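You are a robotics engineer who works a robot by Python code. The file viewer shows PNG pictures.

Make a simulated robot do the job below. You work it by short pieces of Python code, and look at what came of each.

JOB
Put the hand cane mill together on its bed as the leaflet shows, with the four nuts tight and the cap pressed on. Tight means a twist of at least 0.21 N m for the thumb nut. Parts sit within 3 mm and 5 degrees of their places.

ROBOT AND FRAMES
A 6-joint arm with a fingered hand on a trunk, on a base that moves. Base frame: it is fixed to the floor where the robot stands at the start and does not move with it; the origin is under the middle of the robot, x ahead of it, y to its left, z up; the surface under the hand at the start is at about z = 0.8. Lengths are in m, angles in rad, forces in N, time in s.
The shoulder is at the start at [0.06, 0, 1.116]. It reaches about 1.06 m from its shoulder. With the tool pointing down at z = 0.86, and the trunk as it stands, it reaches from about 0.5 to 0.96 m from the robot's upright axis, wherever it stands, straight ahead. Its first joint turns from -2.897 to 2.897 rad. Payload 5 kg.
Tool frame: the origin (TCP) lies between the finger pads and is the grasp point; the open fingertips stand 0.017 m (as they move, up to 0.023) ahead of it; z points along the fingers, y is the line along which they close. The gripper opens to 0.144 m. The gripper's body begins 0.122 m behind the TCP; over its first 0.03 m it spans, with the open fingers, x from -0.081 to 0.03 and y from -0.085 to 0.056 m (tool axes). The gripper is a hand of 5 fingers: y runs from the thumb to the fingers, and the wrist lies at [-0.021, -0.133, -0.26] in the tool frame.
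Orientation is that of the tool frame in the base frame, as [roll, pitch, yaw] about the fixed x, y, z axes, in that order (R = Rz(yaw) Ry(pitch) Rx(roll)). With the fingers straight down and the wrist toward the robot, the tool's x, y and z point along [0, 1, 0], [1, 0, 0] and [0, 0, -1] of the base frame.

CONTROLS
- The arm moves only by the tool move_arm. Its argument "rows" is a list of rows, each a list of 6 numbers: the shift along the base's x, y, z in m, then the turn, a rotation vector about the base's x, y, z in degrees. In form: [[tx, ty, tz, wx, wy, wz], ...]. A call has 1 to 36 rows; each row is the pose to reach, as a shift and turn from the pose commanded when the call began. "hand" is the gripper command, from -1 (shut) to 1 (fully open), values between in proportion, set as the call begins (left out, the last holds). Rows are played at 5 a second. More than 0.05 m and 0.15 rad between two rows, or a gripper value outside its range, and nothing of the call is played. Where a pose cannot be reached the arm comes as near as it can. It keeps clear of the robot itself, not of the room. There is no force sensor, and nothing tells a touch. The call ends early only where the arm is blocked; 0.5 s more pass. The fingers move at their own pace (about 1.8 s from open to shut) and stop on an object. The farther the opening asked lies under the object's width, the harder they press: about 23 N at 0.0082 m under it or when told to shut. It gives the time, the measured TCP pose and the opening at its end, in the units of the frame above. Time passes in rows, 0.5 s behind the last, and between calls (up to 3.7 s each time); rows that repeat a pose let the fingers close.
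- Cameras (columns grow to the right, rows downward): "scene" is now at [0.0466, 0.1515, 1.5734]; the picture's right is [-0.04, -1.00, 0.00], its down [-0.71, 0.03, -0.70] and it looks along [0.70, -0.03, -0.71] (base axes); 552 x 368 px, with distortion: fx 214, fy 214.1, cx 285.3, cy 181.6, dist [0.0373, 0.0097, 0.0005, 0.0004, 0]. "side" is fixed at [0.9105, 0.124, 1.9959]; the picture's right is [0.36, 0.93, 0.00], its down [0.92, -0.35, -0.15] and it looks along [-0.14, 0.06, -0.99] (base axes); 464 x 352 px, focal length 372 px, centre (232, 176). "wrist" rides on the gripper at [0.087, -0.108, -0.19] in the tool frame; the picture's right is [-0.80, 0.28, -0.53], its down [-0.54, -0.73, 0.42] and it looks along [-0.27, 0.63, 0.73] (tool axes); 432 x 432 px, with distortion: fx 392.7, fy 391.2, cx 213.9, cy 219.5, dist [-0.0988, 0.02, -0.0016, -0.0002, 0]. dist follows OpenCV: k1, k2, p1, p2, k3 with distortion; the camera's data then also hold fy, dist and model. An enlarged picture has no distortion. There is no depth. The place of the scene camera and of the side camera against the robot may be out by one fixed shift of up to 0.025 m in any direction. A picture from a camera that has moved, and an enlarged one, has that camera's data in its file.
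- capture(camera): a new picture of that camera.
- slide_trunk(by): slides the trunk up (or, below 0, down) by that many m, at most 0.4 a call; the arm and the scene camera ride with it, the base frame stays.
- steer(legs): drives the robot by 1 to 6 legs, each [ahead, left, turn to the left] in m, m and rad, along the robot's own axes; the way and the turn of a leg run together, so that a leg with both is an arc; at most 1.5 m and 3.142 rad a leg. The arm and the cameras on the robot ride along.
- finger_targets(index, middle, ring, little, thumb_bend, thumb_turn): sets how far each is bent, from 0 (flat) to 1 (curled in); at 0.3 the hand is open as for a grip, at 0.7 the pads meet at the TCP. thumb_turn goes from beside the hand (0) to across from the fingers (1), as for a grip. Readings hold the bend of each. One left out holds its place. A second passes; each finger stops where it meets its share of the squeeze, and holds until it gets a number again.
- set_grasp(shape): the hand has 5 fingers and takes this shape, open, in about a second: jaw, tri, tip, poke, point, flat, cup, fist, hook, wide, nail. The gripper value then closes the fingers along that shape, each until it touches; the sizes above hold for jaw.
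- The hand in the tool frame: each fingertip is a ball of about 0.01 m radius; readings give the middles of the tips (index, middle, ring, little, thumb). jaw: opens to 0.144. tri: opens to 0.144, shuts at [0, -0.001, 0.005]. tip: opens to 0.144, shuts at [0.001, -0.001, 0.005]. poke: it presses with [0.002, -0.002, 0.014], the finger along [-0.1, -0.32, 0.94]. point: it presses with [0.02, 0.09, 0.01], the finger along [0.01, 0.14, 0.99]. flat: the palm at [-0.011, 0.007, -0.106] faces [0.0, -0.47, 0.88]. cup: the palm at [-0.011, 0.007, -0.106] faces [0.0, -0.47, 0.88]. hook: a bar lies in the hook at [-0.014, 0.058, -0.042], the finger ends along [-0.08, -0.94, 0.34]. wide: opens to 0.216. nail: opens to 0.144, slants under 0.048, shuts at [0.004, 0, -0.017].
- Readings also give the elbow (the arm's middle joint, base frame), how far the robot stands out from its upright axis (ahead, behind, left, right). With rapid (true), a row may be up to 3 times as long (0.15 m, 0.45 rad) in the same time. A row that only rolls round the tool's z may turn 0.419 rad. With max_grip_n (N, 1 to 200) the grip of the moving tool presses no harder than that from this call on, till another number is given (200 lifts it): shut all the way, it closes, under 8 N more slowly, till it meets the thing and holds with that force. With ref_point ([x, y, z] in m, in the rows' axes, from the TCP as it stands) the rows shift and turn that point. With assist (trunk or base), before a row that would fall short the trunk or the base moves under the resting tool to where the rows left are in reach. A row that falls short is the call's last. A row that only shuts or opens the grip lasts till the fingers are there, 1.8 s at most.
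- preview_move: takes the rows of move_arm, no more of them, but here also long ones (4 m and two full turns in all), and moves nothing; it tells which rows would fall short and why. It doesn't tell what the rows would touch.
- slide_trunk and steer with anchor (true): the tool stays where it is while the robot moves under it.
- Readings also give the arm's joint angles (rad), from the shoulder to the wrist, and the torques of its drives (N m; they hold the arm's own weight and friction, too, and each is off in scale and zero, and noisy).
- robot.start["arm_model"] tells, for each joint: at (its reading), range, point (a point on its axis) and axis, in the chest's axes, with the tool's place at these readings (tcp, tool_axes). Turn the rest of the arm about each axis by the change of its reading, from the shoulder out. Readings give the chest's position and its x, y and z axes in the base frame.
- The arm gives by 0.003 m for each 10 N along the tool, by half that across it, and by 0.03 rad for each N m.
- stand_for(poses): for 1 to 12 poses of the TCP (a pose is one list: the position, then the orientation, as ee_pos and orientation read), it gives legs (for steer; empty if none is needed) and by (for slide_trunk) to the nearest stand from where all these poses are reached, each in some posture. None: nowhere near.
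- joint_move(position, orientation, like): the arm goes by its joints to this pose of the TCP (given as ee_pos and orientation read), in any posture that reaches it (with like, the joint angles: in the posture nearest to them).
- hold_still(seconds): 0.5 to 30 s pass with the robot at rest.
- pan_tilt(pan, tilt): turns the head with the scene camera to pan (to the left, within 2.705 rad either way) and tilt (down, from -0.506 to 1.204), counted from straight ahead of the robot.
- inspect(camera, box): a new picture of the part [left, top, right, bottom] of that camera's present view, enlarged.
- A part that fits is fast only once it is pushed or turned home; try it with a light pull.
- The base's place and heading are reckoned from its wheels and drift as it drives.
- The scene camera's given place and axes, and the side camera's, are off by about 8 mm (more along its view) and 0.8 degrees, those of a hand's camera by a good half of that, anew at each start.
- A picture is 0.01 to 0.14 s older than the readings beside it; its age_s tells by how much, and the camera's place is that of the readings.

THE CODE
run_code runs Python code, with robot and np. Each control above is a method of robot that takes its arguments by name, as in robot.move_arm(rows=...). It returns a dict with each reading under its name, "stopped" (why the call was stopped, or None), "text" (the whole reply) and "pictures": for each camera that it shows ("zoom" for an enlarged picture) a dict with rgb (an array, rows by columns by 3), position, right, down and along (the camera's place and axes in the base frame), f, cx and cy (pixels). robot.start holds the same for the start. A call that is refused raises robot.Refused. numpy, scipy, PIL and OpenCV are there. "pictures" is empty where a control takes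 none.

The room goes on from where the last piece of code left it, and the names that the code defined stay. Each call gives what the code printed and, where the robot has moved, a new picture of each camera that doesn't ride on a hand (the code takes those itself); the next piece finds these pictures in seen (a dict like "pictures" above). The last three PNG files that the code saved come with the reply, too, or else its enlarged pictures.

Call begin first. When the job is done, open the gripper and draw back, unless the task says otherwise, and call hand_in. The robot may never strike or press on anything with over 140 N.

Request:
begin()

```text
The code runs in /workdir/runs/start0.
time: 0.0
ee_pos: [0.5092, -0.1737, 1.16]
orientation: [-3.141, 0.002, 1.571]
width: 0.1438
shape: jaw
bend: [0.3, 0.3, 0.3, 0.3, 0.3, 0.97]
fingertips: [[0.0088, 0.0805, 0.0052], [-0.0159, 0.0821, 0.0058], [-0.0392, 0.0836, -0.0004], [-0.0607, 0.0809, -0.0264], [0.0002, -0.0821, 0.0032]]
joint angles: [0.552, -0.216, 0.0, 2.004, 0.182, 0.972, -1.021]
joint torques: [-1.05, -16.52, -0.01, -18.35, 1.4, -1.11, -0.13]
elbow: [0.0295, 0.0204, 1.4705]
trunk travel left (down, up): [-0.525, 0.065]
robot x, y, heading: [0.0026, -0.0033, 0.0]
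stands out: [0.618, 0.319, 0.319, 0.319]
chest position: [0.0004, -0.0001, 1.1158]
chest axes: [[1.0, 0.0, -0.0004], [0.0, 1.0, 0.0], [0.0004, 0.0, 1.0]]
head pan, tilt: [-0.042, 0.791]
at 0 s; pictures: scene, side
```

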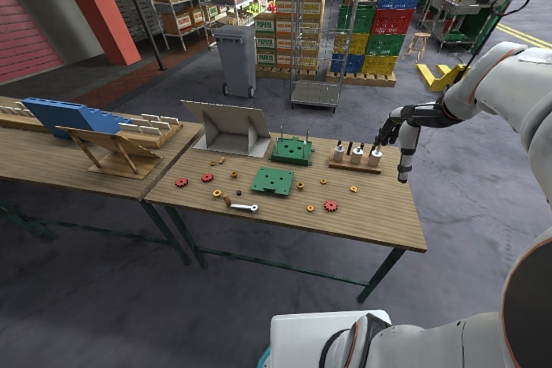

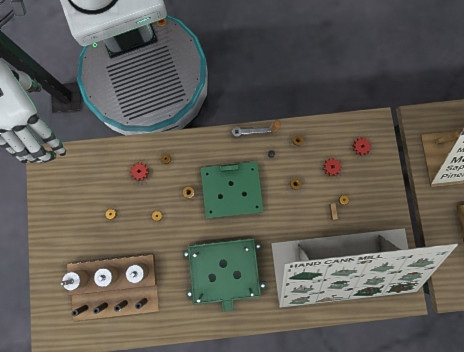

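```python
from PIL import Image
import cv2, json
print(robot.start.keys())
print(robot.start['arm_model'])
for k,v in robot.start['pictures'].items():
    print(k,{a:b for a,b in v.items() if a!='rgb'})
def save(p,name,scale=1):
    im=Image.fromarray(np.asarray(p['rgb']).astype(np.uint8))
    if scale!=1: im=im.resize((int(im.width*scale),int(im.height*scale)),Image.LANCZOS)
    im.save(name)
r=robot.inspect(camera='side',box=[270,230,464,320])
z=r['pictures']['zoom']; print({a:b for a,b in z.items() if a!='rgb'}, z['rgb'].shape)
save(z,'a.png',2)
r=robot.inspect(camera='side',box=[50,110,230,330]); save(r['pictures']['zoom'],'b.png',2)
r=robot.inspect(camera='side',box=[200,100,400,250]); save(r['pictures']['zoom'],'c.png',2)
```

```text
dict_keys(['stopped', 'text', 'time', 'ee_pos', 'orientation', 'width', 'shape', 'bend', 'fingertips', 'joint angles', 'joint torques', 'elbow', 'trunk travel left (down, up)', 'robot x, y, heading', 'stands out', 'chest position', 'chest axes', 'head pan, tilt', 'pictures', 'arm_model'])
{'at': [0.55083, -0.21694, 0.0, 2.00416, 0.18082, 0.97267, -1.02067], 'range': [[-2.86234, 2.86234], [-1.46608, 2.05949], [0.0, 0.0], [0.03491, 2.56563], [-2.86234, 2.86234], [-2.86234, 2.86234], [-3.00197, 3.00197]], 'point': [[0.0596, 0.0, -0.1714], [0.0596, 0.0, 0.0003], [0.0401, 0.0119, 0.1039], [0.0271, 0.0198, 0.3541], [0.1435, -0.0517, 0.3642], [0.3758, -0.1943, 0.3044], [0.4179, -0.1943, 0.2485]], 'axis': [[0.0004, 0.0, -1.0], [0.5233, 0.8521, 0.0002], [0.0, 0.0, 0.0], [0.5233, 0.8521, 0.0002], [0.8323, -0.5111, -0.2144], [0.8905, 0.4527, 0.0451], [0.6021, 0.0, -0.7984]], 'slides': [False, False, False, False, False, False, False], 'tcp': [0.5092, -0.173, 0.0442], 'tool_axes': [[0.0, 1.0, 0.0], [1.0, 0.0, 0.0004], [0.0004, 0.0, -1.0]]}
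scene {'position': array([0.0466, 0.1515, 1.5734]), 'right': array([-0.0414, -0.9991,  0.    ]), 'down': array([-0.7108,  0.0294, -0.7028]), 'along': array([ 0.7022, -0.0291, -0.7114]), 'f': 214.0, 'cx': 285.3, 'cy': 181.6, 'fy': 214.1, 'dist': array([0.0373, 0.0097, 0.0005, 0.0004, 0.    ]), 'model': 'radial', 'age_s': 0.084}
wrist {'position': array([ 0.4029, -0.0863,  1.3488]), 'right': array([ 0.284 , -0.7955,  0.5353]), 'down': array([-0.7253, -0.5434, -0.4227]), 'along': array([ 0.6272, -0.2681, -0.7313]), 'f': 392.7, 'cx': 213.9, 'cy': 219.5, 'fy': 391.2, 'dist': array([-0.0988,  0.02  , -0.0016, -0.0002,  0.    ]), 'model': 'radial', 'age_s': 0.088}
side {'position': array([0.9105, 0.124 , 1.9959]), 'right': array([0.3577, 0.9338, 0.    ]), 'down': array([ 0.9227, -0.3535, -0.1538]), 'along': array([-0.1436,  0.055 , -0.9881]), 'f': 372.1, 'cx': 232.0, 'cy': 176.0, 'age_s': 0.099}
{'position': array([0.9105, 0.124 , 1.9959]), 'right': array([0.3577, 0.9338, 0.    ]), 'down': array([ 0.9227, -0.3535, -0.1538]), 'along': array([-0.1436,  0.055 , -0.9881]), 'f': 890.0, 'cx': -90.9, 'cy': -60.8, 'age_s': 0.099} (352, 464, 3)
at 0 s; pictures: a.png, b.png, c.png
```

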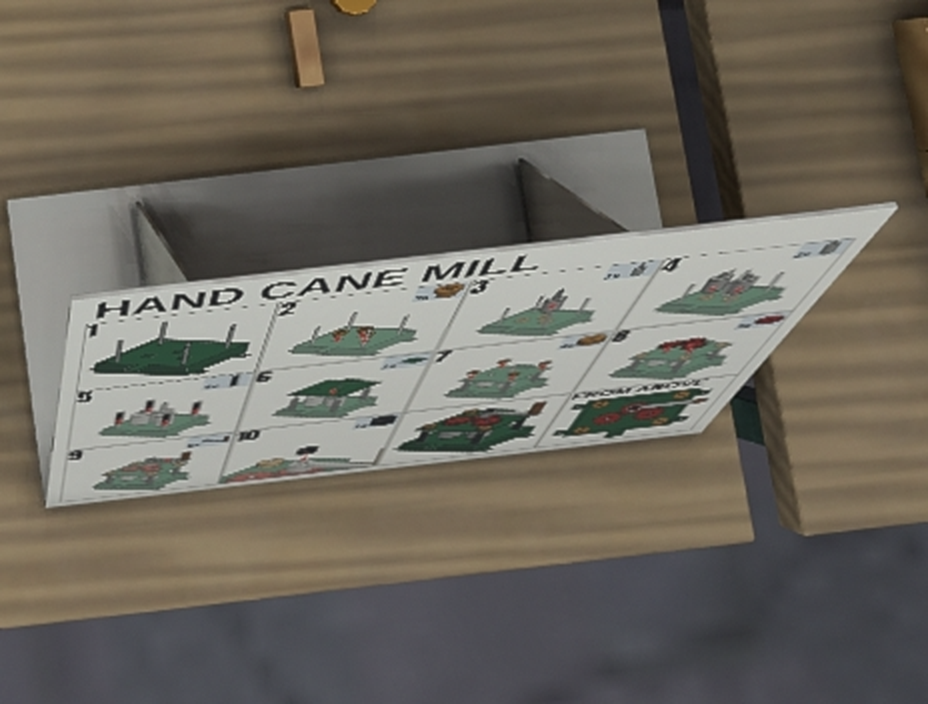

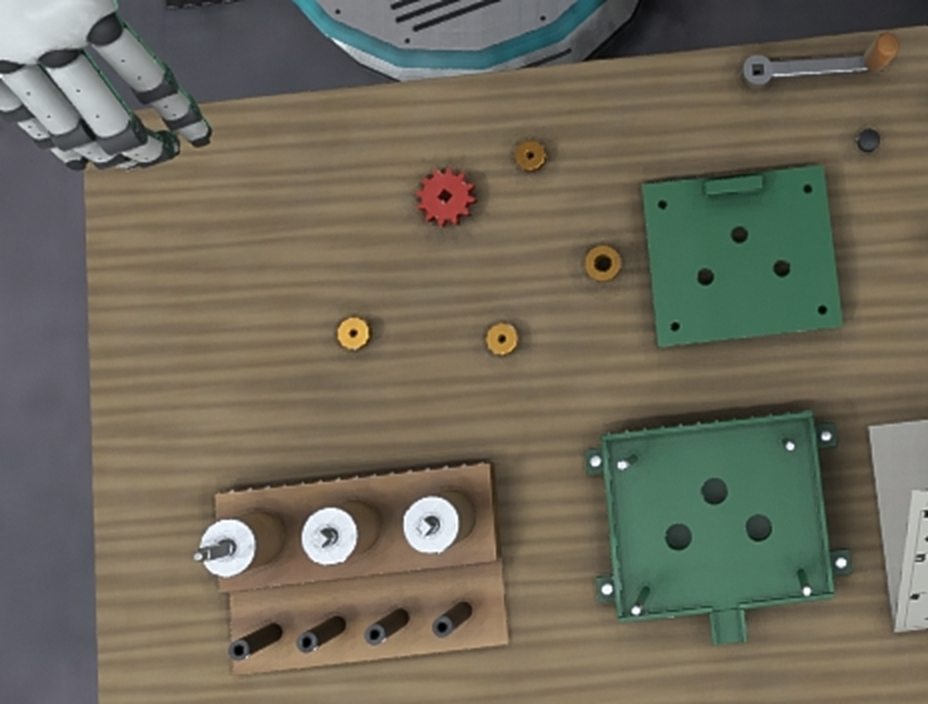

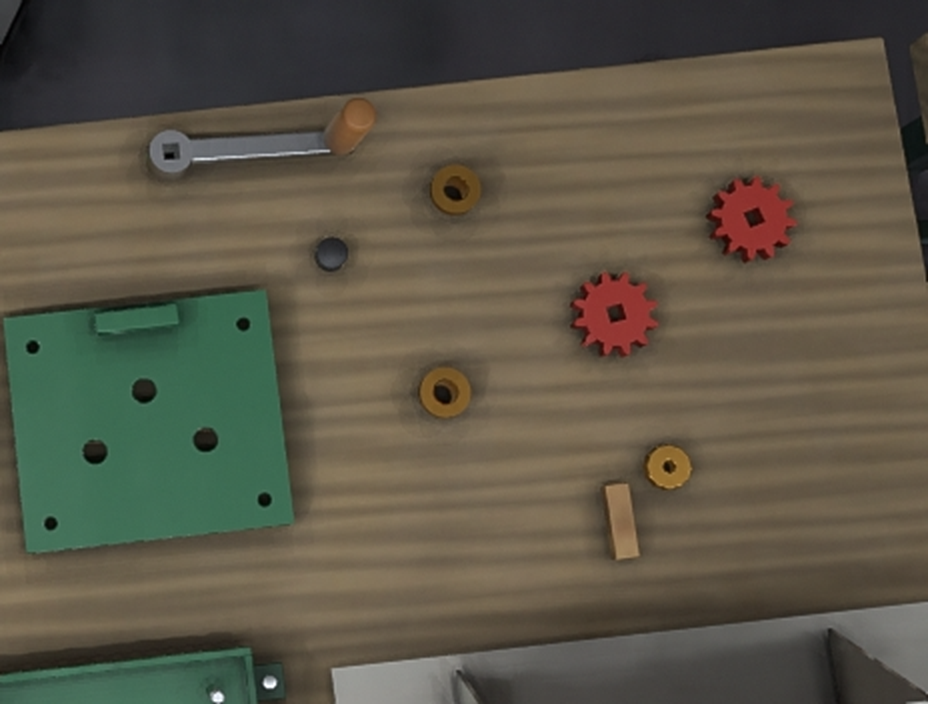

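```python
side=robot.start['pictures']['side']
def zoom(cam,box):
    return robot.inspect(camera=cam,box=[int(b) for b in box])['pictures']['zoom']
S=6
mos=np.zeros((352*S,464*S,3),np.uint8)
def put(z):
    s=z['f']/side['f']
    # zoom pix u = s*(x - cx0)+cx
    M=np.array([[S/s,0,S*(232-z['cx']/s)],[0,S/s,S*(176-z['cy']/s)]])
    w=cv2.warpAffine(np.asarray(z['rgb']).astype(np.uint8),M,(464*S,352*S),flags=cv2.INTER_CUBIC)
    m=cv2.warpAffine(np.ones(z['rgb'].shape[:2],np.uint8),M,(464*S,352*S),flags=cv2.INTER_NEAREST)
    m=cv2.erode(m,np.ones((5,5),np.uint8))
    mos[m>0]=w[m>0]
for x0 in (275,335,387):
    for y0 in (236,262):
        z=zoom('side',[x0,y0,x0+76,y0+52]); put(z)
print(z['f'])
src=np.float32([[270+74/2/2.392,(176+( 298/2+60.8)/2.392-176+0)],[0,0],[0,0],[0,0]])
def back(u,v): return [(232+(u/2+90.9)/2.392)*S,(176+(v/2+60.8)/2.392)*S]
def back(u,v): return [(232+(u/2+90.9)/2.392)*S,(176+(v/2+60.8)/2.392)*S]
src=np.float32([back(72,298),back(897,207),back(703,433),back(47,507)])
W,H=1600,1130
Hm=cv2.getPerspectiveTransform(src,np.float32([[0,0],[W,0],[W,H],[0,H]]))
out=cv2.warpPerspective(mos,Hm,(W,H),flags=cv2.INTER_CUBIC)
Image.fromarray(out).save('a.png')
Image.fromarray(mos[236*S:315*S,275*S:464*S]).save('b.png')
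```

```text
2271.9
at 0 s; pictures: a.png, b.png
```

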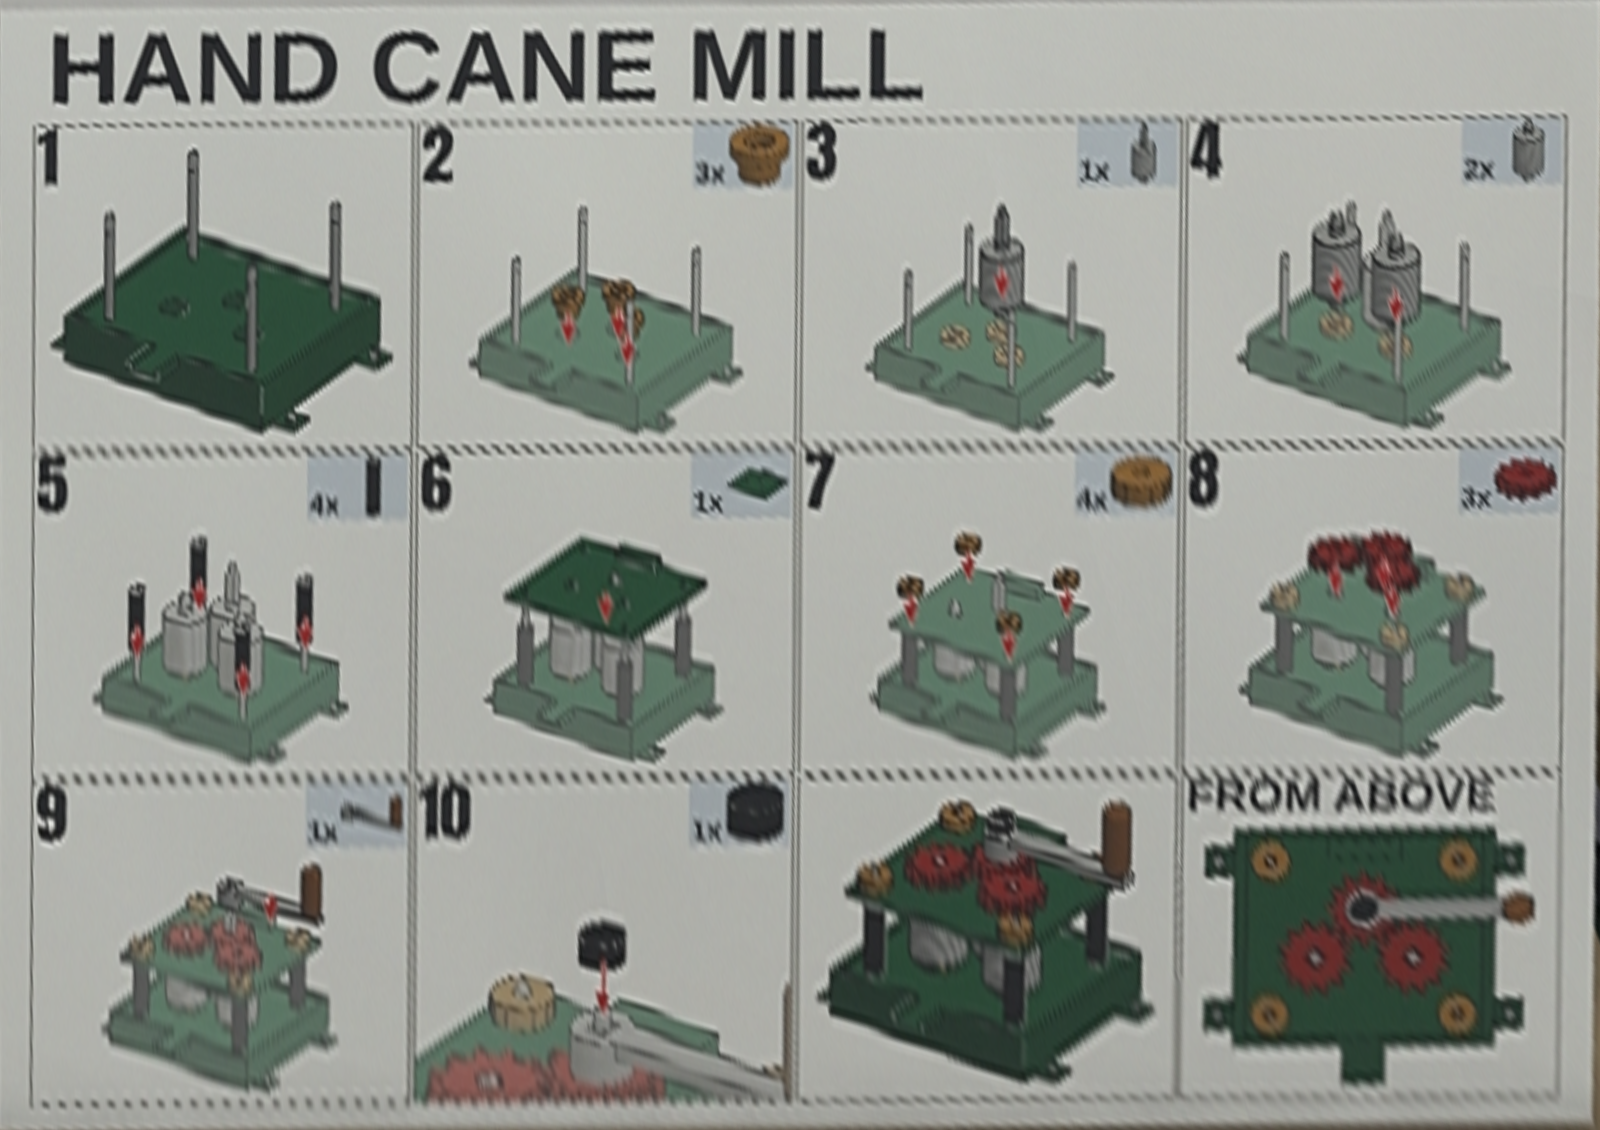

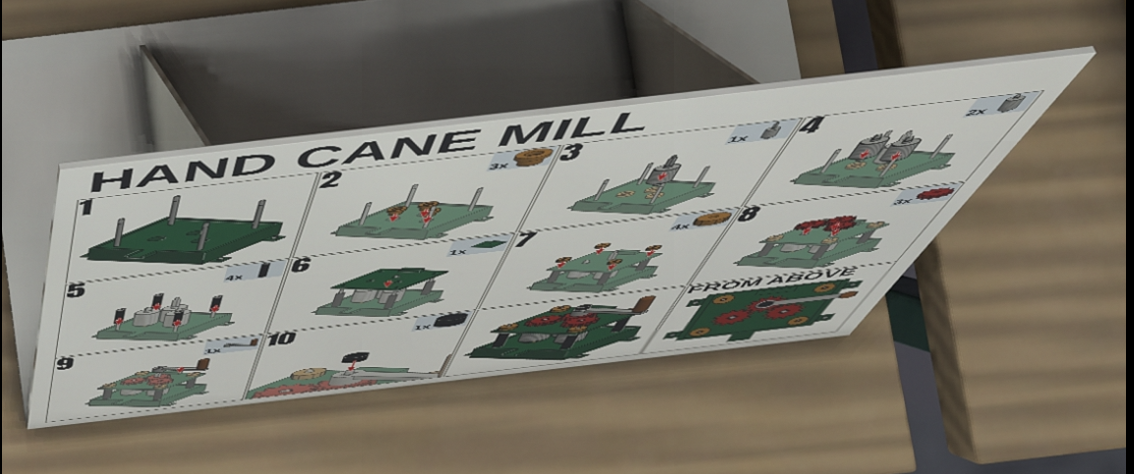

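```python
def grid(ims,nc,name,scale=1):
    ims=[np.asarray(i['rgb'] if isinstance(i,dict) else i).astype(np.uint8) for i in ims]
    h=max(i.shape[0] for i in ims); w=max(i.shape[1] for i in ims)
    nr=(len(ims)+nc-1)//nc
    G=np.zeros((h*nr,w*nc,3),np.uint8)
    for k,i in enumerate(ims):
        G[(k//nc)*h:(k//nc)*h+i.shape[0],(k%nc)*w:(k%nc)*w+i.shape[1]]=i
    im=Image.fromarray(G)
    if scale!=1: im=im.resize((int(im.width*scale),int(im.height*scale)),Image.LANCZOS)
    im.save(name)
zs=[zoom('scene',b) for b in ([320,125,395,180],[255,120,330,175],[235,160,315,215],[170,150,250,205],[195,175,275,230],[290,170,370,225])]
grid(zs,3,'a.png')
zs2=[zoom('side',b) for b in ([55,250,165,325],[180,235,275,315],[175,155,270,225],[225,110,315,175],[285,130,380,225],[100,145,200,225])]
grid(zs2,3,'b.png',1.2)
def ray(p,u,v):
    x=(u-p['cx'])/p['f']; y=(v-p['cy'])/p.get('fy',p['f'])
    if 'dist' in p and p['dist'] is not None:
        K=np.array([[p['f'],0,p['cx']],[0,p.get('fy',p['f']),p['cy']],[0,0,1]])
        x,y=cv2.undistortPoints(np.array([[[u,v]]],float),K,np.array(p['dist'],float))[0,0]
    d=np.array(p['along'])+x*np.array(p['right'])+y*np.array(p['down'])
    return np.array(p['position']),d/np.linalg.norm(d)
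def onz(p,u,v,z):
    o,d=ray(p,u,v); return o+d*(z-o[2])/d[2]
def tri(rs):
    A=np.zeros((3,3));b=np.zeros(3)
    for o,d in rs:
        M=np.eye(3)-np.outer(d,d);A+=M;b+=M@o
    x=np.linalg.solve(A,b)
    return x,[float(np.linalg.norm(np.cross(x-o,d))) for o,d in rs]
sc=robot.start['pictures']['scene']
for n,a,b in [('gear1',(140,171),(331,206)),('gear2',(332,167),(207,177)),('gear3',(362,146),(181,182)),('nut',(111,214),(354,188)),('cap',(271,154),(238,192))]:
    print(n,tri([ray(side,*a),ray(sc,*b)]))
for u,v in [(27,153),(392,108),(30,351),(427,316)]: print(onz(side,u,v,0.8))
```

```text
gear1 (array([ 0.62201996, -0.07546043,  0.83026298]), [0.002818140589885894, 0.0028181405898858322])
gear2 (array([0.82702841, 0.50200516, 0.8305394 ]), [0.005459043160250783, 0.005459043160250924])
gear3 (array([0.7981928 , 0.6193196 , 0.82938466]), [0.0051028332701525785, 0.0051028332701524666])
nut (array([ 0.71966646, -0.20195502,  0.83573487]), [0.0030794181096133683, 0.0030794181096132785])
cap (array([0.71890428, 0.33678771, 0.83234286]), [0.00617901756871098, 0.006179017568710852])
[ 0.42448672 -0.41078021  0.8       ]
[0.71316005 0.77318793 0.8       ]
[ 1.01895146 -0.57315022  0.8       ]
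[1.3575627  0.59432462 0.8       ]
at 0 s; pictures: a.png, b.png
```

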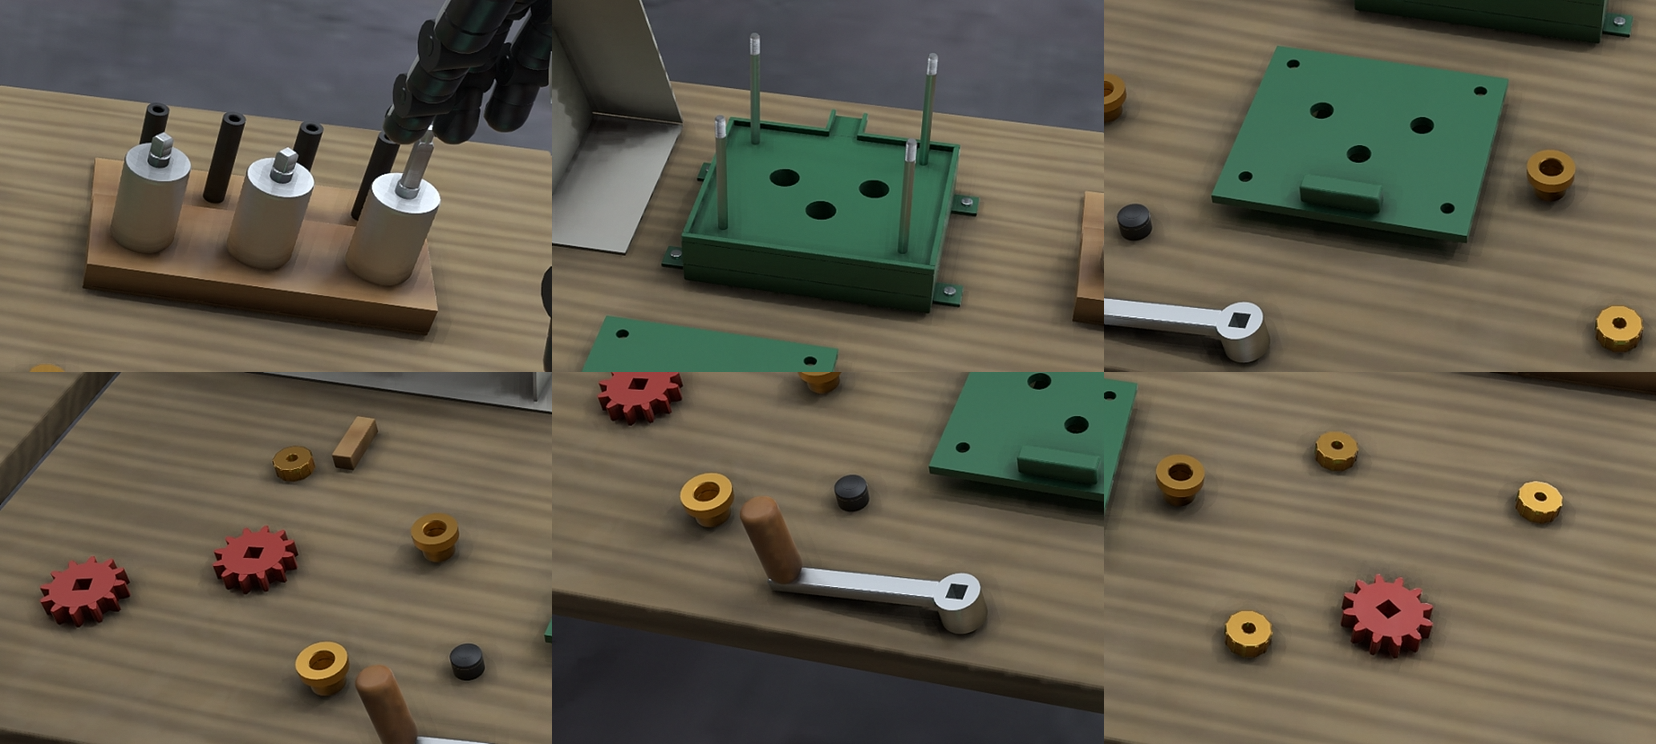

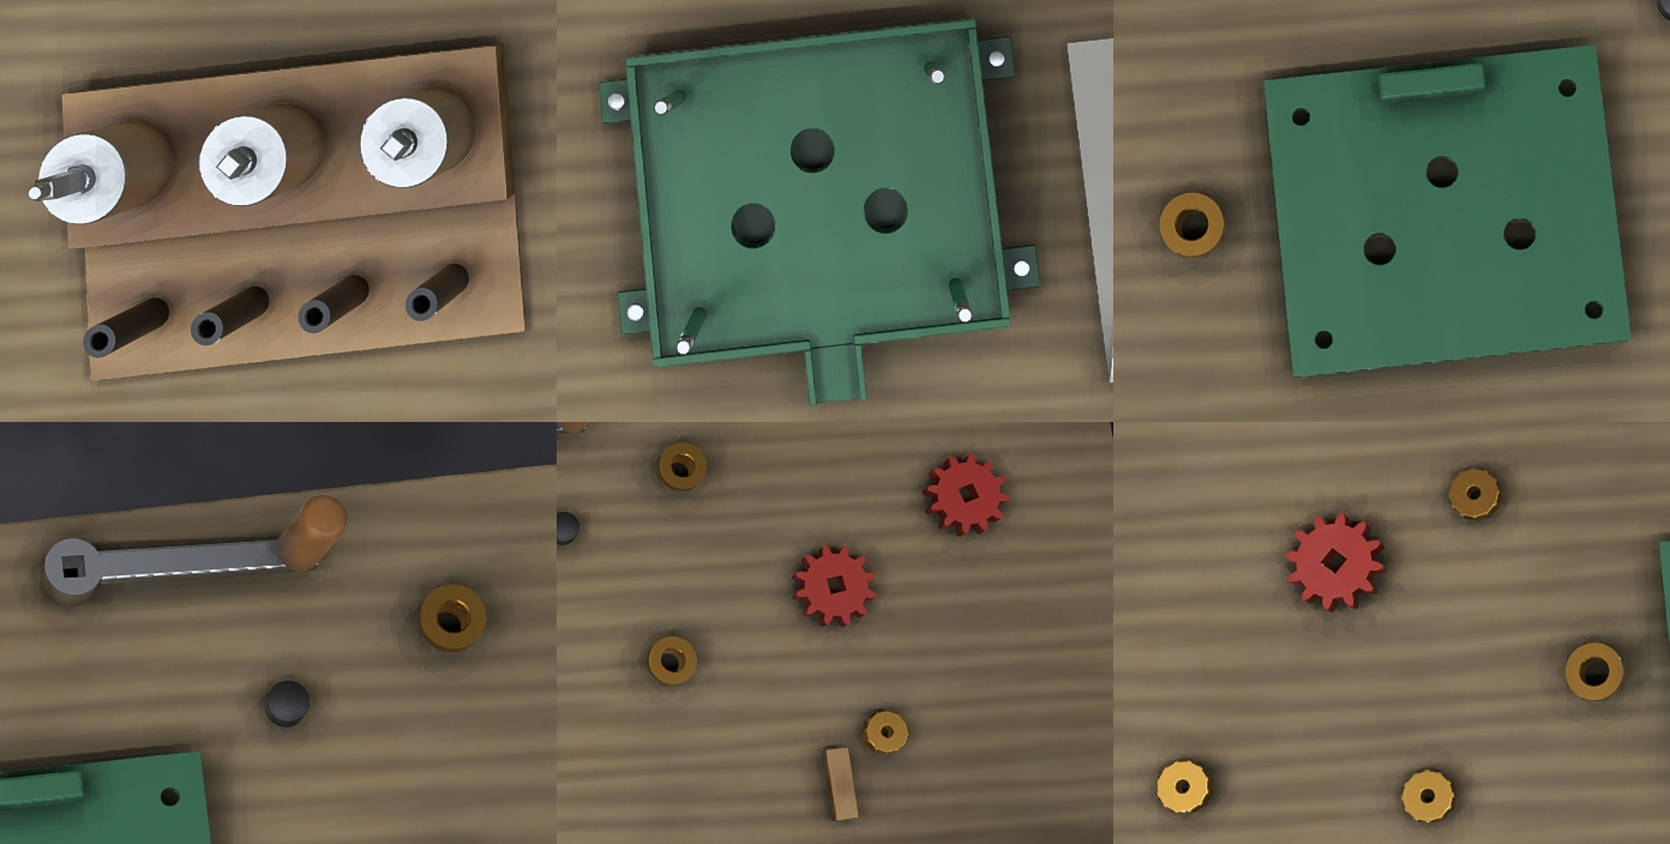

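```python
z1=zoom('scene',[130,180,440,368]); save(z1,'a.png',2)
z2=zoom('side',[0,0,260,180]); save(z2,'b.png',2)
print({a:b for a,b in z1.items() if a!='rgb'})
for n,(u,v) in dict(legR=(359,301),legL=(204,267),leg2=(188,262)).items(): print(n,onz(sc,u,v,0.0))
for n,(u,v) in dict(tR=(427,250),tL=(147,197)).items(): print(n,onz(sc,u,v,0.82))
for zz in (0.15,0.2,0.25):
  print(zz,onz(sc,200,249,zz),onz(sc,368,284,zz))
r=robot.capture(camera='wrist'); save(r['pictures']['wrist'],'c.png',2)
print(r['text'])
```

```text
{'position': array([0.0466, 0.1515, 1.5734]), 'right': array([-0.0414, -0.9991,  0.    ]), 'down': array([-0.7108,  0.0294, -0.7028]), 'along': array([ 0.7022, -0.0291, -0.7114]), 'f': 389.2, 'cx': 276.6, 'cy': 43.1, 'age_s': 0.084}
legR [ 0.47562207 -0.35205001  0.        ]
legL [0.7434064  0.72091063 0.        ]
leg2 [ 7.87594893e-01  8.47860346e-01 -2.22044605e-16]
tR [ 0.41370658 -0.3880739   0.82      ]
tL [0.71820517 0.75379132 0.82      ]
0.15 [0.80712748 0.72437039 0.15      ] [ 0.52719386 -0.38830001  0.15      ]
0.2 [0.78041231 0.70424708 0.2       ] [ 0.51031196 -0.36933837  0.2       ]
0.25 [0.75369714 0.68412377 0.25      ] [ 0.49343006 -0.35037673  0.25      ]
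taken
at 0 s; pictures: a.png, b.png, c.png
```

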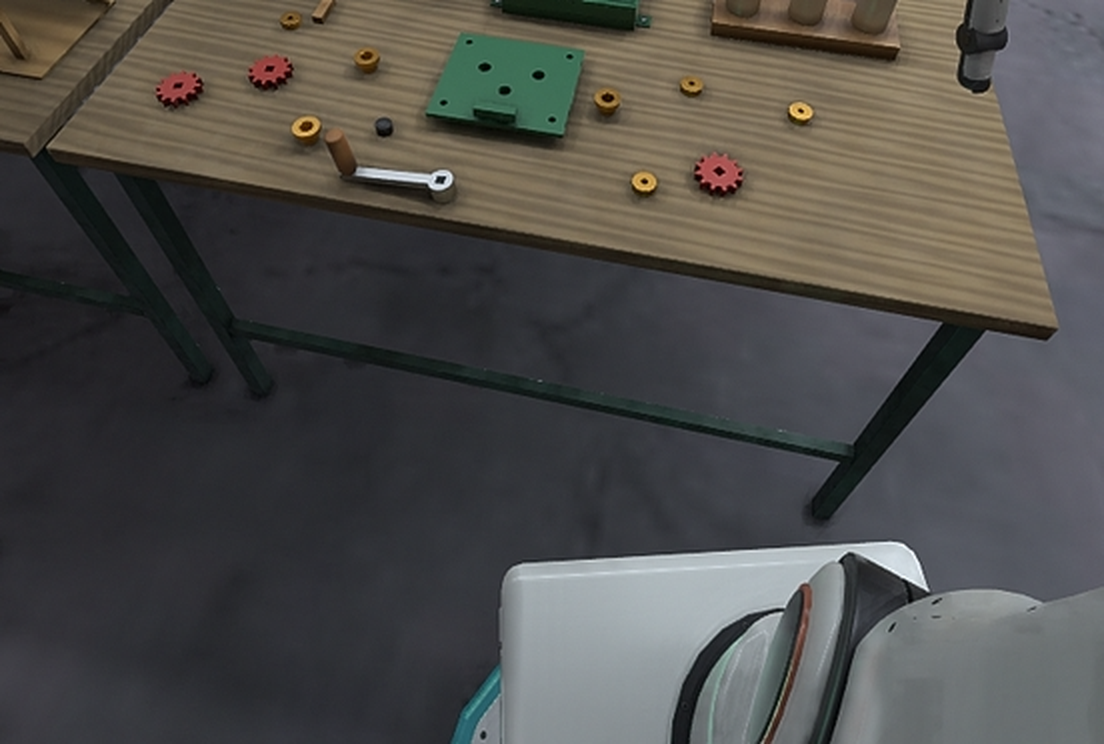

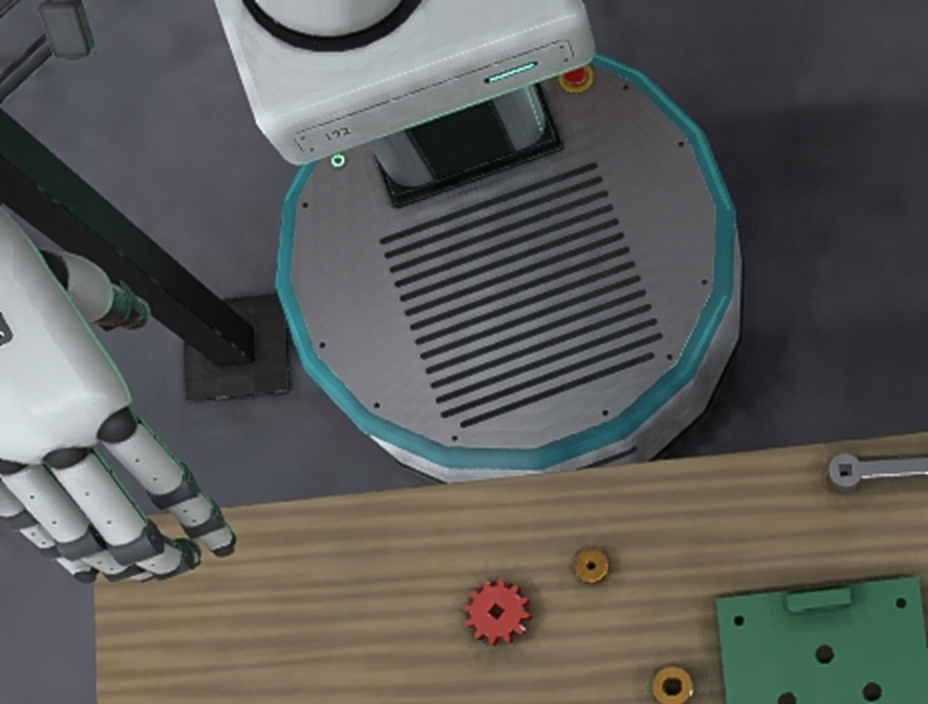

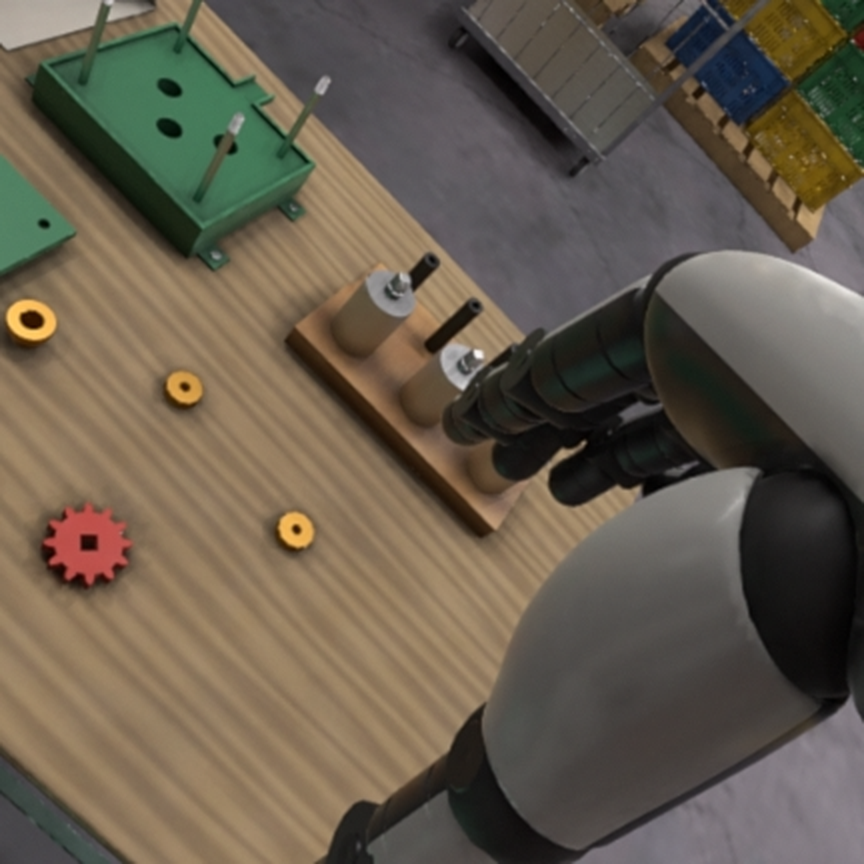

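```python
from scipy.spatial.transform import Rotation as Rot
from scipy.optimize import least_squares
np.set_printoptions(precision=4,suppress=True,linewidth=160)
AM=robot.start['arm_model']
q0=np.array(AM['at']);AX=np.array(AM['axis']);PT=np.array(AM['point']);RG=np.array(AM['range'])
T0=np.eye(4);T0[:3,:3]=np.array(AM['tool_axes']).T;T0[:3,3]=AM['tcp']
def fk(q):
    T=np.eye(4)
    for i in range(7):
        if i==2: continue
        a=AX[i]/np.linalg.norm(AX[i]);R=cv2.Rodrigues(a*(q[i]-q0[i]))[0]
        M=np.eye(4);M[:3,:3]=R;M[:3,3]=PT[i]-R@PT[i];T=T@M
    return T@T0
idx=[0,1,3,4,5,6]
def ik(p,R,qi):
    def f(x):
        q=np.zeros(7);q[idx]=x;T=fk(q)
        return np.r_[T[:3,3]-p,0.3*cv2.Rodrigues(T[:3,:3]@R.T)[0].ravel()]
    s=least_squares(f,np.clip(qi[idx],RG[idx,0]+1e-4,RG[idx,1]-1e-4),bounds=(RG[idx,0],RG[idx,1]),max_nfev=40)
    q=np.zeros(7);q[idx]=s.x
    return q,np.linalg.norm(s.fun)
RD=np.array([[0,1,0],[1,0,0],[0,0,-1.]])
def Rz(d): return Rot.from_euler('z',d,degrees=True).as_matrix()
def Rdown(yaw): return Rz(yaw)@RD
for dz in (-0.2,-0.1):
 for rad in (0.4,0.5,0.6,0.7,0.8,0.85,0.9,0.95):
    p=np.array([rad,0,dz]);qc,e=ik(p,Rdown(0),q0)
    out=[]
    for sg in (-1,1):
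        q=qc;last=None
        for y in range(0,181,10):
            q,e2=ik(p,Rdown(sg*y),q)
            if e2>1e-3:break
            last=sg*y
        out.append(last)
    print(dz,rad,round(e,4),qc,out)
for n,(u,v,z) in dict(post=(65,100,0),bed=(224,270,0.87),roll=(72,282,0.93),sp1=(75,312,0.92),sp4=(138,304,0.92),crank=(236,132,0.84),plate=(232,190,0.84),leaf=(285,263,1.05),leaf2=(457,245,1.05)).items(): 
    P=onz(side,u,v,z);print(n,P,P[:2]@[0.968,-0.25],P[:2]@[0.25,0.968])
```

```text
-0.2 0.4 0.0577 [ 0.1046 -0.1934  0.      2.5656  0.1768  0.3113 -0.4241] [None, None]
-0.2 0.5 0.0 [ 0.0692 -0.0527  0.      2.5178  0.8952  0.0607 -0.9803] [-90, 120]
-0.2 0.6 0.0 [ 0.0523  0.1903  0.      2.2229  0.3331  0.1031 -0.4253] [-180, 120]
-0.2 0.7 0.0 [ 0.042   0.4151  0.      1.8968  0.0822  0.2153 -0.2215] [-150, 120]
-0.2 0.8 0.0 [ 0.0351  0.6523  0.      1.5137 -0.032   0.383  -0.1859] [-100, 80]
-0.2 0.85 0.0 [ 0.0324  0.7884  0.      1.2813 -0.0788  0.4946 -0.1942] [-80, 60]
-0.2 0.9 0.0 [ 0.0302  0.9537  0.      0.9903 -0.1302  0.6411 -0.2179] [-60, 40]
-0.2 0.95 0.0 [ 0.0282  1.224   0.      0.4996 -0.2132  0.9006 -0.277 ] [-30, 10]
-0.1 0.4 0.025 [ 0.1005 -0.5376  0.      2.5656 -0.0389  0.6157 -0.3475] [None, None]
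-0.1 0.5 0.0 [ 0.0692 -0.2714  0.      2.4203  0.0185  0.4058 -0.2717] [-180, 110]
-0.1 0.6 0.0 [ 0.0523  0.013   0.      2.1413 -0.0075  0.3979 -0.2299] [-180, 120]
-0.1 0.7 0.0 [ 0.042   0.271   0.      1.8216 -0.0549  0.4685 -0.2112] [-140, 110]
-0.1 0.8 0.0 [ 0.0351  0.5369  0.      1.4352 -0.1138  0.6084 -0.2201] [-90, 80]
-0.1 0.85 0.0 [ 0.0325  0.6886  0.      1.1939 -0.1506  0.7132 -0.2377] [-70, 50]
-0.1 0.9 0.0 [ 0.0302  0.8769  0.      0.8776 -0.2     0.864  -0.2704] [-50, 30]
-0.1 0.95 0.0044 [ 0.0281  1.2539  0.      0.2053 -0.3127  1.2066 -0.3634] [None, None]
post [-0.1172 -0.485  -0.    ] 0.007808025686233677 -0.49874064583902694
bed [1.0002 0.0644 0.87  ] 0.9520823012669143 0.31236886099675554
roll [ 0.8748 -0.338   0.93  ] 0.9312986397667805 -0.10844240614906482
sp1 [ 0.9545 -0.3584  0.92  ] 1.0135543873248125 -0.10826658798499618
sp4 [ 0.9967 -0.1886  0.92  ] 1.0120013659686076 0.06658272184855879
crank [0.6139 0.2513 0.84  ] 0.5314404670773659 0.39676258903784073
plate [0.7839 0.1725 0.84  ] 0.7156586935986002 0.362944070042629
leaf [1.0242 0.2213 1.05  ] 0.9360870938964778 0.47027881626017465
leaf2 [1.1373 0.6396 1.05  ] 0.9410511715171193 0.9034185306327484
at 0 s; pictures: none, as the robot has not moved
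```

```python
r=robot.steer(legs=[[0.215,0.125,0.0]]); print(r['text'])
r=robot.slide_trunk(by=-0.08,anchor=True); print(r['text'])
r=robot.pan_tilt(pan=-0.25,tilt=0.8); print(r['text'])
```

```text
time: 2.1
ee_pos: [0.7245, -0.0482, 1.159]
orientation: [-3.14, 0.002, 1.573]
width: 0.1439
shape: jaw
bend: [0.3, 0.3, 0.3, 0.3, 0.3, 0.97]
fingertips: [[0.0088, 0.0805, 0.0052], [-0.0159, 0.0821, 0.0058], [-0.0392, 0.0836, -0.0004], [-0.0607, 0.0809, -0.0264], [0.0002, -0.0821, 0.0032]]
joint angles: [0.55, -0.216, 0.0, 2.004, 0.18, 0.972, -1.019]
joint torques: [-0.94, -16.13, -0.16, -18.3, 1.36, -1.11, -0.12]
elbow: [0.2408, 0.141, 1.4702]
trunk travel left (down, up): [-0.525, 0.065]
robot x, y, heading: [0.2134, 0.1222, -0.0]
stands out: [0.618, 0.319, 0.319, 0.319]
chest position: [0.2124, 0.1231, 1.1157]
chest axes: [[1.0, 0.0021, -0.0005], [-0.0021, 1.0, 0.0], [0.0005, 0.0, 1.0]]
head pan, tilt: [-0.042, 0.791]
time: 4.0
ee_pos: [0.725, -0.0484, 1.1593]
orientation: [-3.141, 0.002, 1.573]
width: 0.1439
shape: jaw
bend: [0.3, 0.3, 0.3, 0.3, 0.3, 0.97]
fingertips: [[0.0088, 0.0805, 0.0052], [-0.0159, 0.0821, 0.0058], [-0.0392, 0.0836, -0.0004], [-0.0607, 0.0809, -0.0264], [0.0002, -0.0821, 0.0032]]
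joint angles: [0.55, -0.222, 0.0, 1.812, 0.052, 1.19, -0.99]
joint torques: [-0.69, -16.94, -0.34, -18.18, 1.5, -1.21, -0.21]
elbow: [0.237, 0.1437, 1.3906]
trunk travel left (down, up): [-0.445, 0.145]
robot x, y, heading: [0.2134, 0.1222, -0.0]
stands out: [0.618, 0.319, 0.319, 0.319]
chest position: [0.215, 0.1232, 1.0361]
chest axes: [[1.0, 0.0021, -0.0004], [-0.0021, 1.0, 0.0], [0.0004, 0.0, 1.0]]
head pan, tilt: [-0.042, 0.791]
time: 5.2
ee_pos: [0.725, -0.0484, 1.159]
orientation: [-3.141, 0.002, 1.573]
width: 0.1439
shape: jaw
bend: [0.3, 0.3, 0.3, 0.3, 0.3, 0.97]
fingertips: [[0.0088, 0.0805, 0.0052], [-0.0159, 0.0821, 0.0058], [-0.0392, 0.0836, -0.0004], [-0.0607, 0.0809, -0.0264], [0.0002, -0.0821, 0.0032]]
joint angles: [0.55, -0.222, 0.0, 1.812, 0.052, 1.19, -0.99]
joint torques: [-0.89, -16.08, -0.16, -18.28, 1.41, -1.14, -0.14]
elbow: [0.237, 0.1437, 1.3906]
trunk travel left (down, up): [-0.445, 0.145]
robot x, y, heading: [0.2135, 0.1222, -0.0]
stands out: [0.618, 0.319, 0.319, 0.319]
chest position: [0.2151, 0.1232, 1.0361]
chest axes: [[1.0, 0.0021, -0.0004], [-0.0021, 1.0, 0.0], [0.0004, 0.0, 1.0]]
head pan, tilt: [-0.25, 0.798]
at 5 s; pictures: scene, side
```

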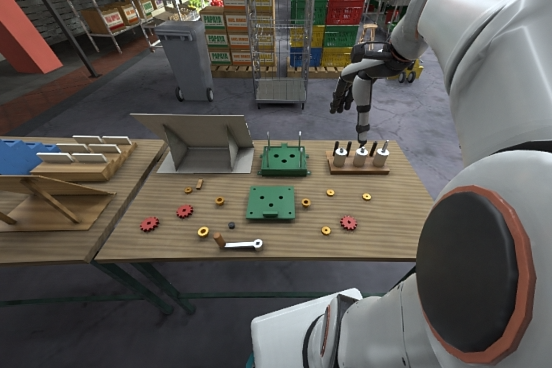

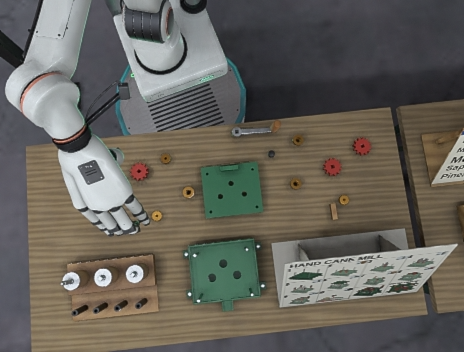

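```python
import time
class St: pass
S_=St(); S_.r=r
def pose_of(r): return np.array(r['ee_pos'],float),Rot.from_euler('xyz',r['orientation']).as_matrix()
S_.p,S_.R=pose_of(r)
def upd(r,verbose=True):
    S_.r=r;p,R=pose_of(r)
    e=Rot.from_matrix(R@S_.R.T).as_rotvec(degrees=True)
    if verbose or r['stopped']: print('t=%.1f'%r['time'],'pos',p,'err mm',np.round((p-S_.p)*1e3,1),'deg',np.round(e,2),'w',r['width'],'stop',r['stopped'])
    return r
def mkrows(p,R,step=0.03,ang=5.0,p0=None,R0=None):
    p0=S_.p if p0 is None else p0;R0=S_.R if R0 is None else R0
    d=np.array(p)-p0;w=Rot.from_matrix(R@R0.T).as_rotvec(degrees=True)
    n=int(max(1,np.ceil(np.linalg.norm(d)/step),np.ceil(np.linalg.norm(w)/ang)))
    return [(p0+d*(k+1)/n,Rot.from_rotvec(w*(k+1)/n,degrees=True).as_matrix()@R0) for k in range(n)]
def play(poses,verbose=True,**kw):
    for i in range(0,len(poses),36):
        ch=poses[i:i+36]
        rows=[[float(x) for x in np.r_[p-S_.p,Rot.from_matrix(R@S_.R.T).as_rotvec(degrees=True)]] for p,R in ch]
        r=robot.move_arm(rows=rows,**kw)
        S_.p,S_.R=np.array(ch[-1][0]),np.array(ch[-1][1])
        upd(r,verbose and i+36>=len(poses))
        if r['stopped']:
            print(r['text'][:600]); S_.p,S_.R=pose_of(r); raise RuntimeError('stopped')
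    return r
def go(p=None,R=None,step=0.03,ang=5.0,hold=0,verbose=True,**kw):
    p=S_.p if p is None else np.array(p,float);R=S_.R if R is None else R
    ps=mkrows(p,R,step,ang);ps+= [ps[-1]]*hold
    return play(ps,verbose,**kw)
def rel(d,**kw): return go(S_.p+np.array(d,float),**kw)
def hand(v,n=1,**kw): return play([(S_.p,S_.R)]*n,hand=float(v),**kw)
def wcap(): return robot.capture(camera='wrist')['pictures']['wrist']
ims=[]
for sh in ('tri','tip','nail'):
    r=robot.set_grasp(shape=sh); print(sh,r['fingertips'],r['bend'])
    for v in (0,-0.3,-0.55,-0.8,-1):
        r=hand(v,verbose=False); print(v,r['width'],r['fingertips'],r['bend'])
        if v in(-0.55,): ims.append(wcap())
grid(ims,3,'a.png',1.3)
```

```text
tri [[0.012, 0.0806, 0.0051], [-0.0127, 0.082, 0.0063], [-0.0354, -0.0107, -0.0715], [-0.0505, -0.0127, -0.08], [0.0002, -0.0821, 0.0032]] [0.31, 0.3, 0.92, 0.93, 0.31, 0.97]
0 0.071 [[0.0126, 0.0466, 0.0053], [-0.0128, 0.046, 0.006], [-0.0349, -0.0103, -0.0795], [-0.0517, -0.0124, -0.0884], [0.0001, -0.0469, 0.0043]] [0.5, 0.5, 0.95, 0.96, 0.5, 1.0]
-0.3 0.0497 [[0.0125, 0.0346, 0.0062], [-0.013, 0.0342, 0.005], [-0.0349, -0.0103, -0.0795], [-0.0513, -0.0116, -0.0879], [-0.0001, -0.0348, 0.004]] [0.56, 0.57, 0.95, 0.96, 0.56, 1.0]
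-0.55 0.0302 [[0.0124, 0.0264, 0.0062], [-0.0112, 0.0258, 0.0057], [-0.0349, -0.0103, -0.0795], [-0.0523, -0.0116, -0.0863], [-0.0001, -0.0268, 0.004]] [0.61, 0.61, 0.95, 0.96, 0.62, 1.0]
-0.8 0.0125 [[0.0114, 0.0123, 0.0039], [-0.0113, 0.0138, 0.0042], [-0.0354, -0.0103, -0.0824], [-0.0511, -0.0106, -0.0915], [0.0009, -0.0093, 0.002]] [0.7, 0.69, 0.97, 0.98, 0.66, 1.0]
-1 0.0001 [[0.013, 0.0043, 0.0049], [-0.0114, 0.0055, 0.0057], [-0.0354, -0.0103, -0.0824], [-0.0514, -0.0097, -0.0914], [0.0007, -0.0061, 0.0028]] [0.71, 0.71, 0.97, 0.98, 0.7, 1.0]
tip [[0.0006, 0.0773, 0.0054], [-0.0132, -0.0055, -0.0653], [-0.0342, -0.0104, -0.0807], [-0.0509, -0.0121, -0.0885], [0.0, -0.08, 0.0041]] [0.32, 0.92, 0.96, 0.97, 0.33, 0.98]
0 0.0648 [[0.0009, 0.0416, 0.0059], [-0.0135, -0.0047, -0.069], [-0.0346, -0.0098, -0.0787], [-0.0509, -0.0121, -0.0885], [0.0001, -0.0438, 0.0037]] [0.52, 0.93, 0.95, 0.97, 0.51, 1.0]
-0.3 0.0477 [[-0.0001, 0.0351, 0.0059], [-0.0114, -0.0057, -0.067], [-0.0346, -0.0098, -0.0787], [-0.0521, -0.0124, -0.088], [0.0003, -0.0348, 0.0041]] [0.55, 0.93, 0.95, 0.96, 0.57, 1.0]
-0.55 0.0328 [[0.0008, 0.0253, 0.0055], [-0.0114, -0.0053, -0.0669], [-0.0346, -0.0098, -0.0787], [-0.0519, -0.0104, -0.0877], [-0.0004, -0.0266, 0.0047]] [0.61, 0.93, 0.95, 0.96, 0.61, 1.0]
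-0.8 0.0123 [[0.001, 0.0172, 0.0064], [-0.0114, -0.0053, -0.0669], [-0.0351, -0.0101, -0.0777], [-0.0525, -0.0119, -0.0882], [0.0005, -0.0186, 0.0039]] [0.65, 0.93, 0.95, 0.96, 0.67, 1.0]
-1 0.0003 [[0.0031, 0.0054, 0.0055], [-0.0114, -0.006, -0.071], [-0.0354, -0.0099, -0.0817], [-0.0505, -0.0106, -0.0916], [0.0005, -0.0091, 0.0038]] [0.7, 0.95, 0.97, 0.98, 0.7, 1.0]
nail [[0.001, 0.0807, 0.0044], [-0.012, -0.0064, -0.067], [-0.0348, -0.0089, -0.0808], [-0.0512, -0.0122, -0.0881], [0.0003, -0.0759, 0.0046]] [0.3, 0.93, 0.96, 0.96, 0.33, 0.98]
0 0.072 [[-0.0001, 0.0447, 0.0055], [-0.0123, -0.0048, -0.0665], [-0.0346, -0.0096, -0.0783], [-0.0523, -0.0121, -0.0872], [-0.0001, -0.0465, 0.0041]] [0.5, 0.93, 0.95, 0.96, 0.51, 1.0]
-0.3 0.0509 [[0.0018, 0.0338, -0.0147], [-0.012, -0.006, -0.0667], [-0.0346, -0.0096, -0.0783], [-0.0514, -0.0123, -0.0871], [0.0006, -0.035, -0.0162]] [0.66, 0.93, 0.95, 0.96, 0.48, 1.0]
-0.55 0.0319 [[0.0029, 0.026, -0.016], [-0.012, -0.006, -0.0667], [-0.0346, -0.0096, -0.0783], [-0.0516, -0.0127, -0.0872], [0.003, -0.0264, -0.0175]] [0.71, 0.93, 0.95, 0.96, 0.48, 1.0]
-0.8 0.0141 [[0.0035, 0.0147, -0.0171], [-0.012, -0.0059, -0.0674], [-0.0346, -0.0096, -0.0783], [-0.0514, -0.0121, -0.0889], [0.0025, -0.0193, -0.0177]] [0.74, 0.94, 0.95, 0.97, 0.51, 1.0]
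-1 0.0 [[0.0052, 0.0069, -0.0156], [-0.012, -0.0059, -0.0674], [-0.0346, -0.0096, -0.0783], [-0.0509, -0.0117, -0.0892], [0.0031, -0.0106, -0.0186]] [0.75, 0.94, 0.95, 0.97, 0.57, 1.0]
at 29 s; pictures: scene, side, a.png
```

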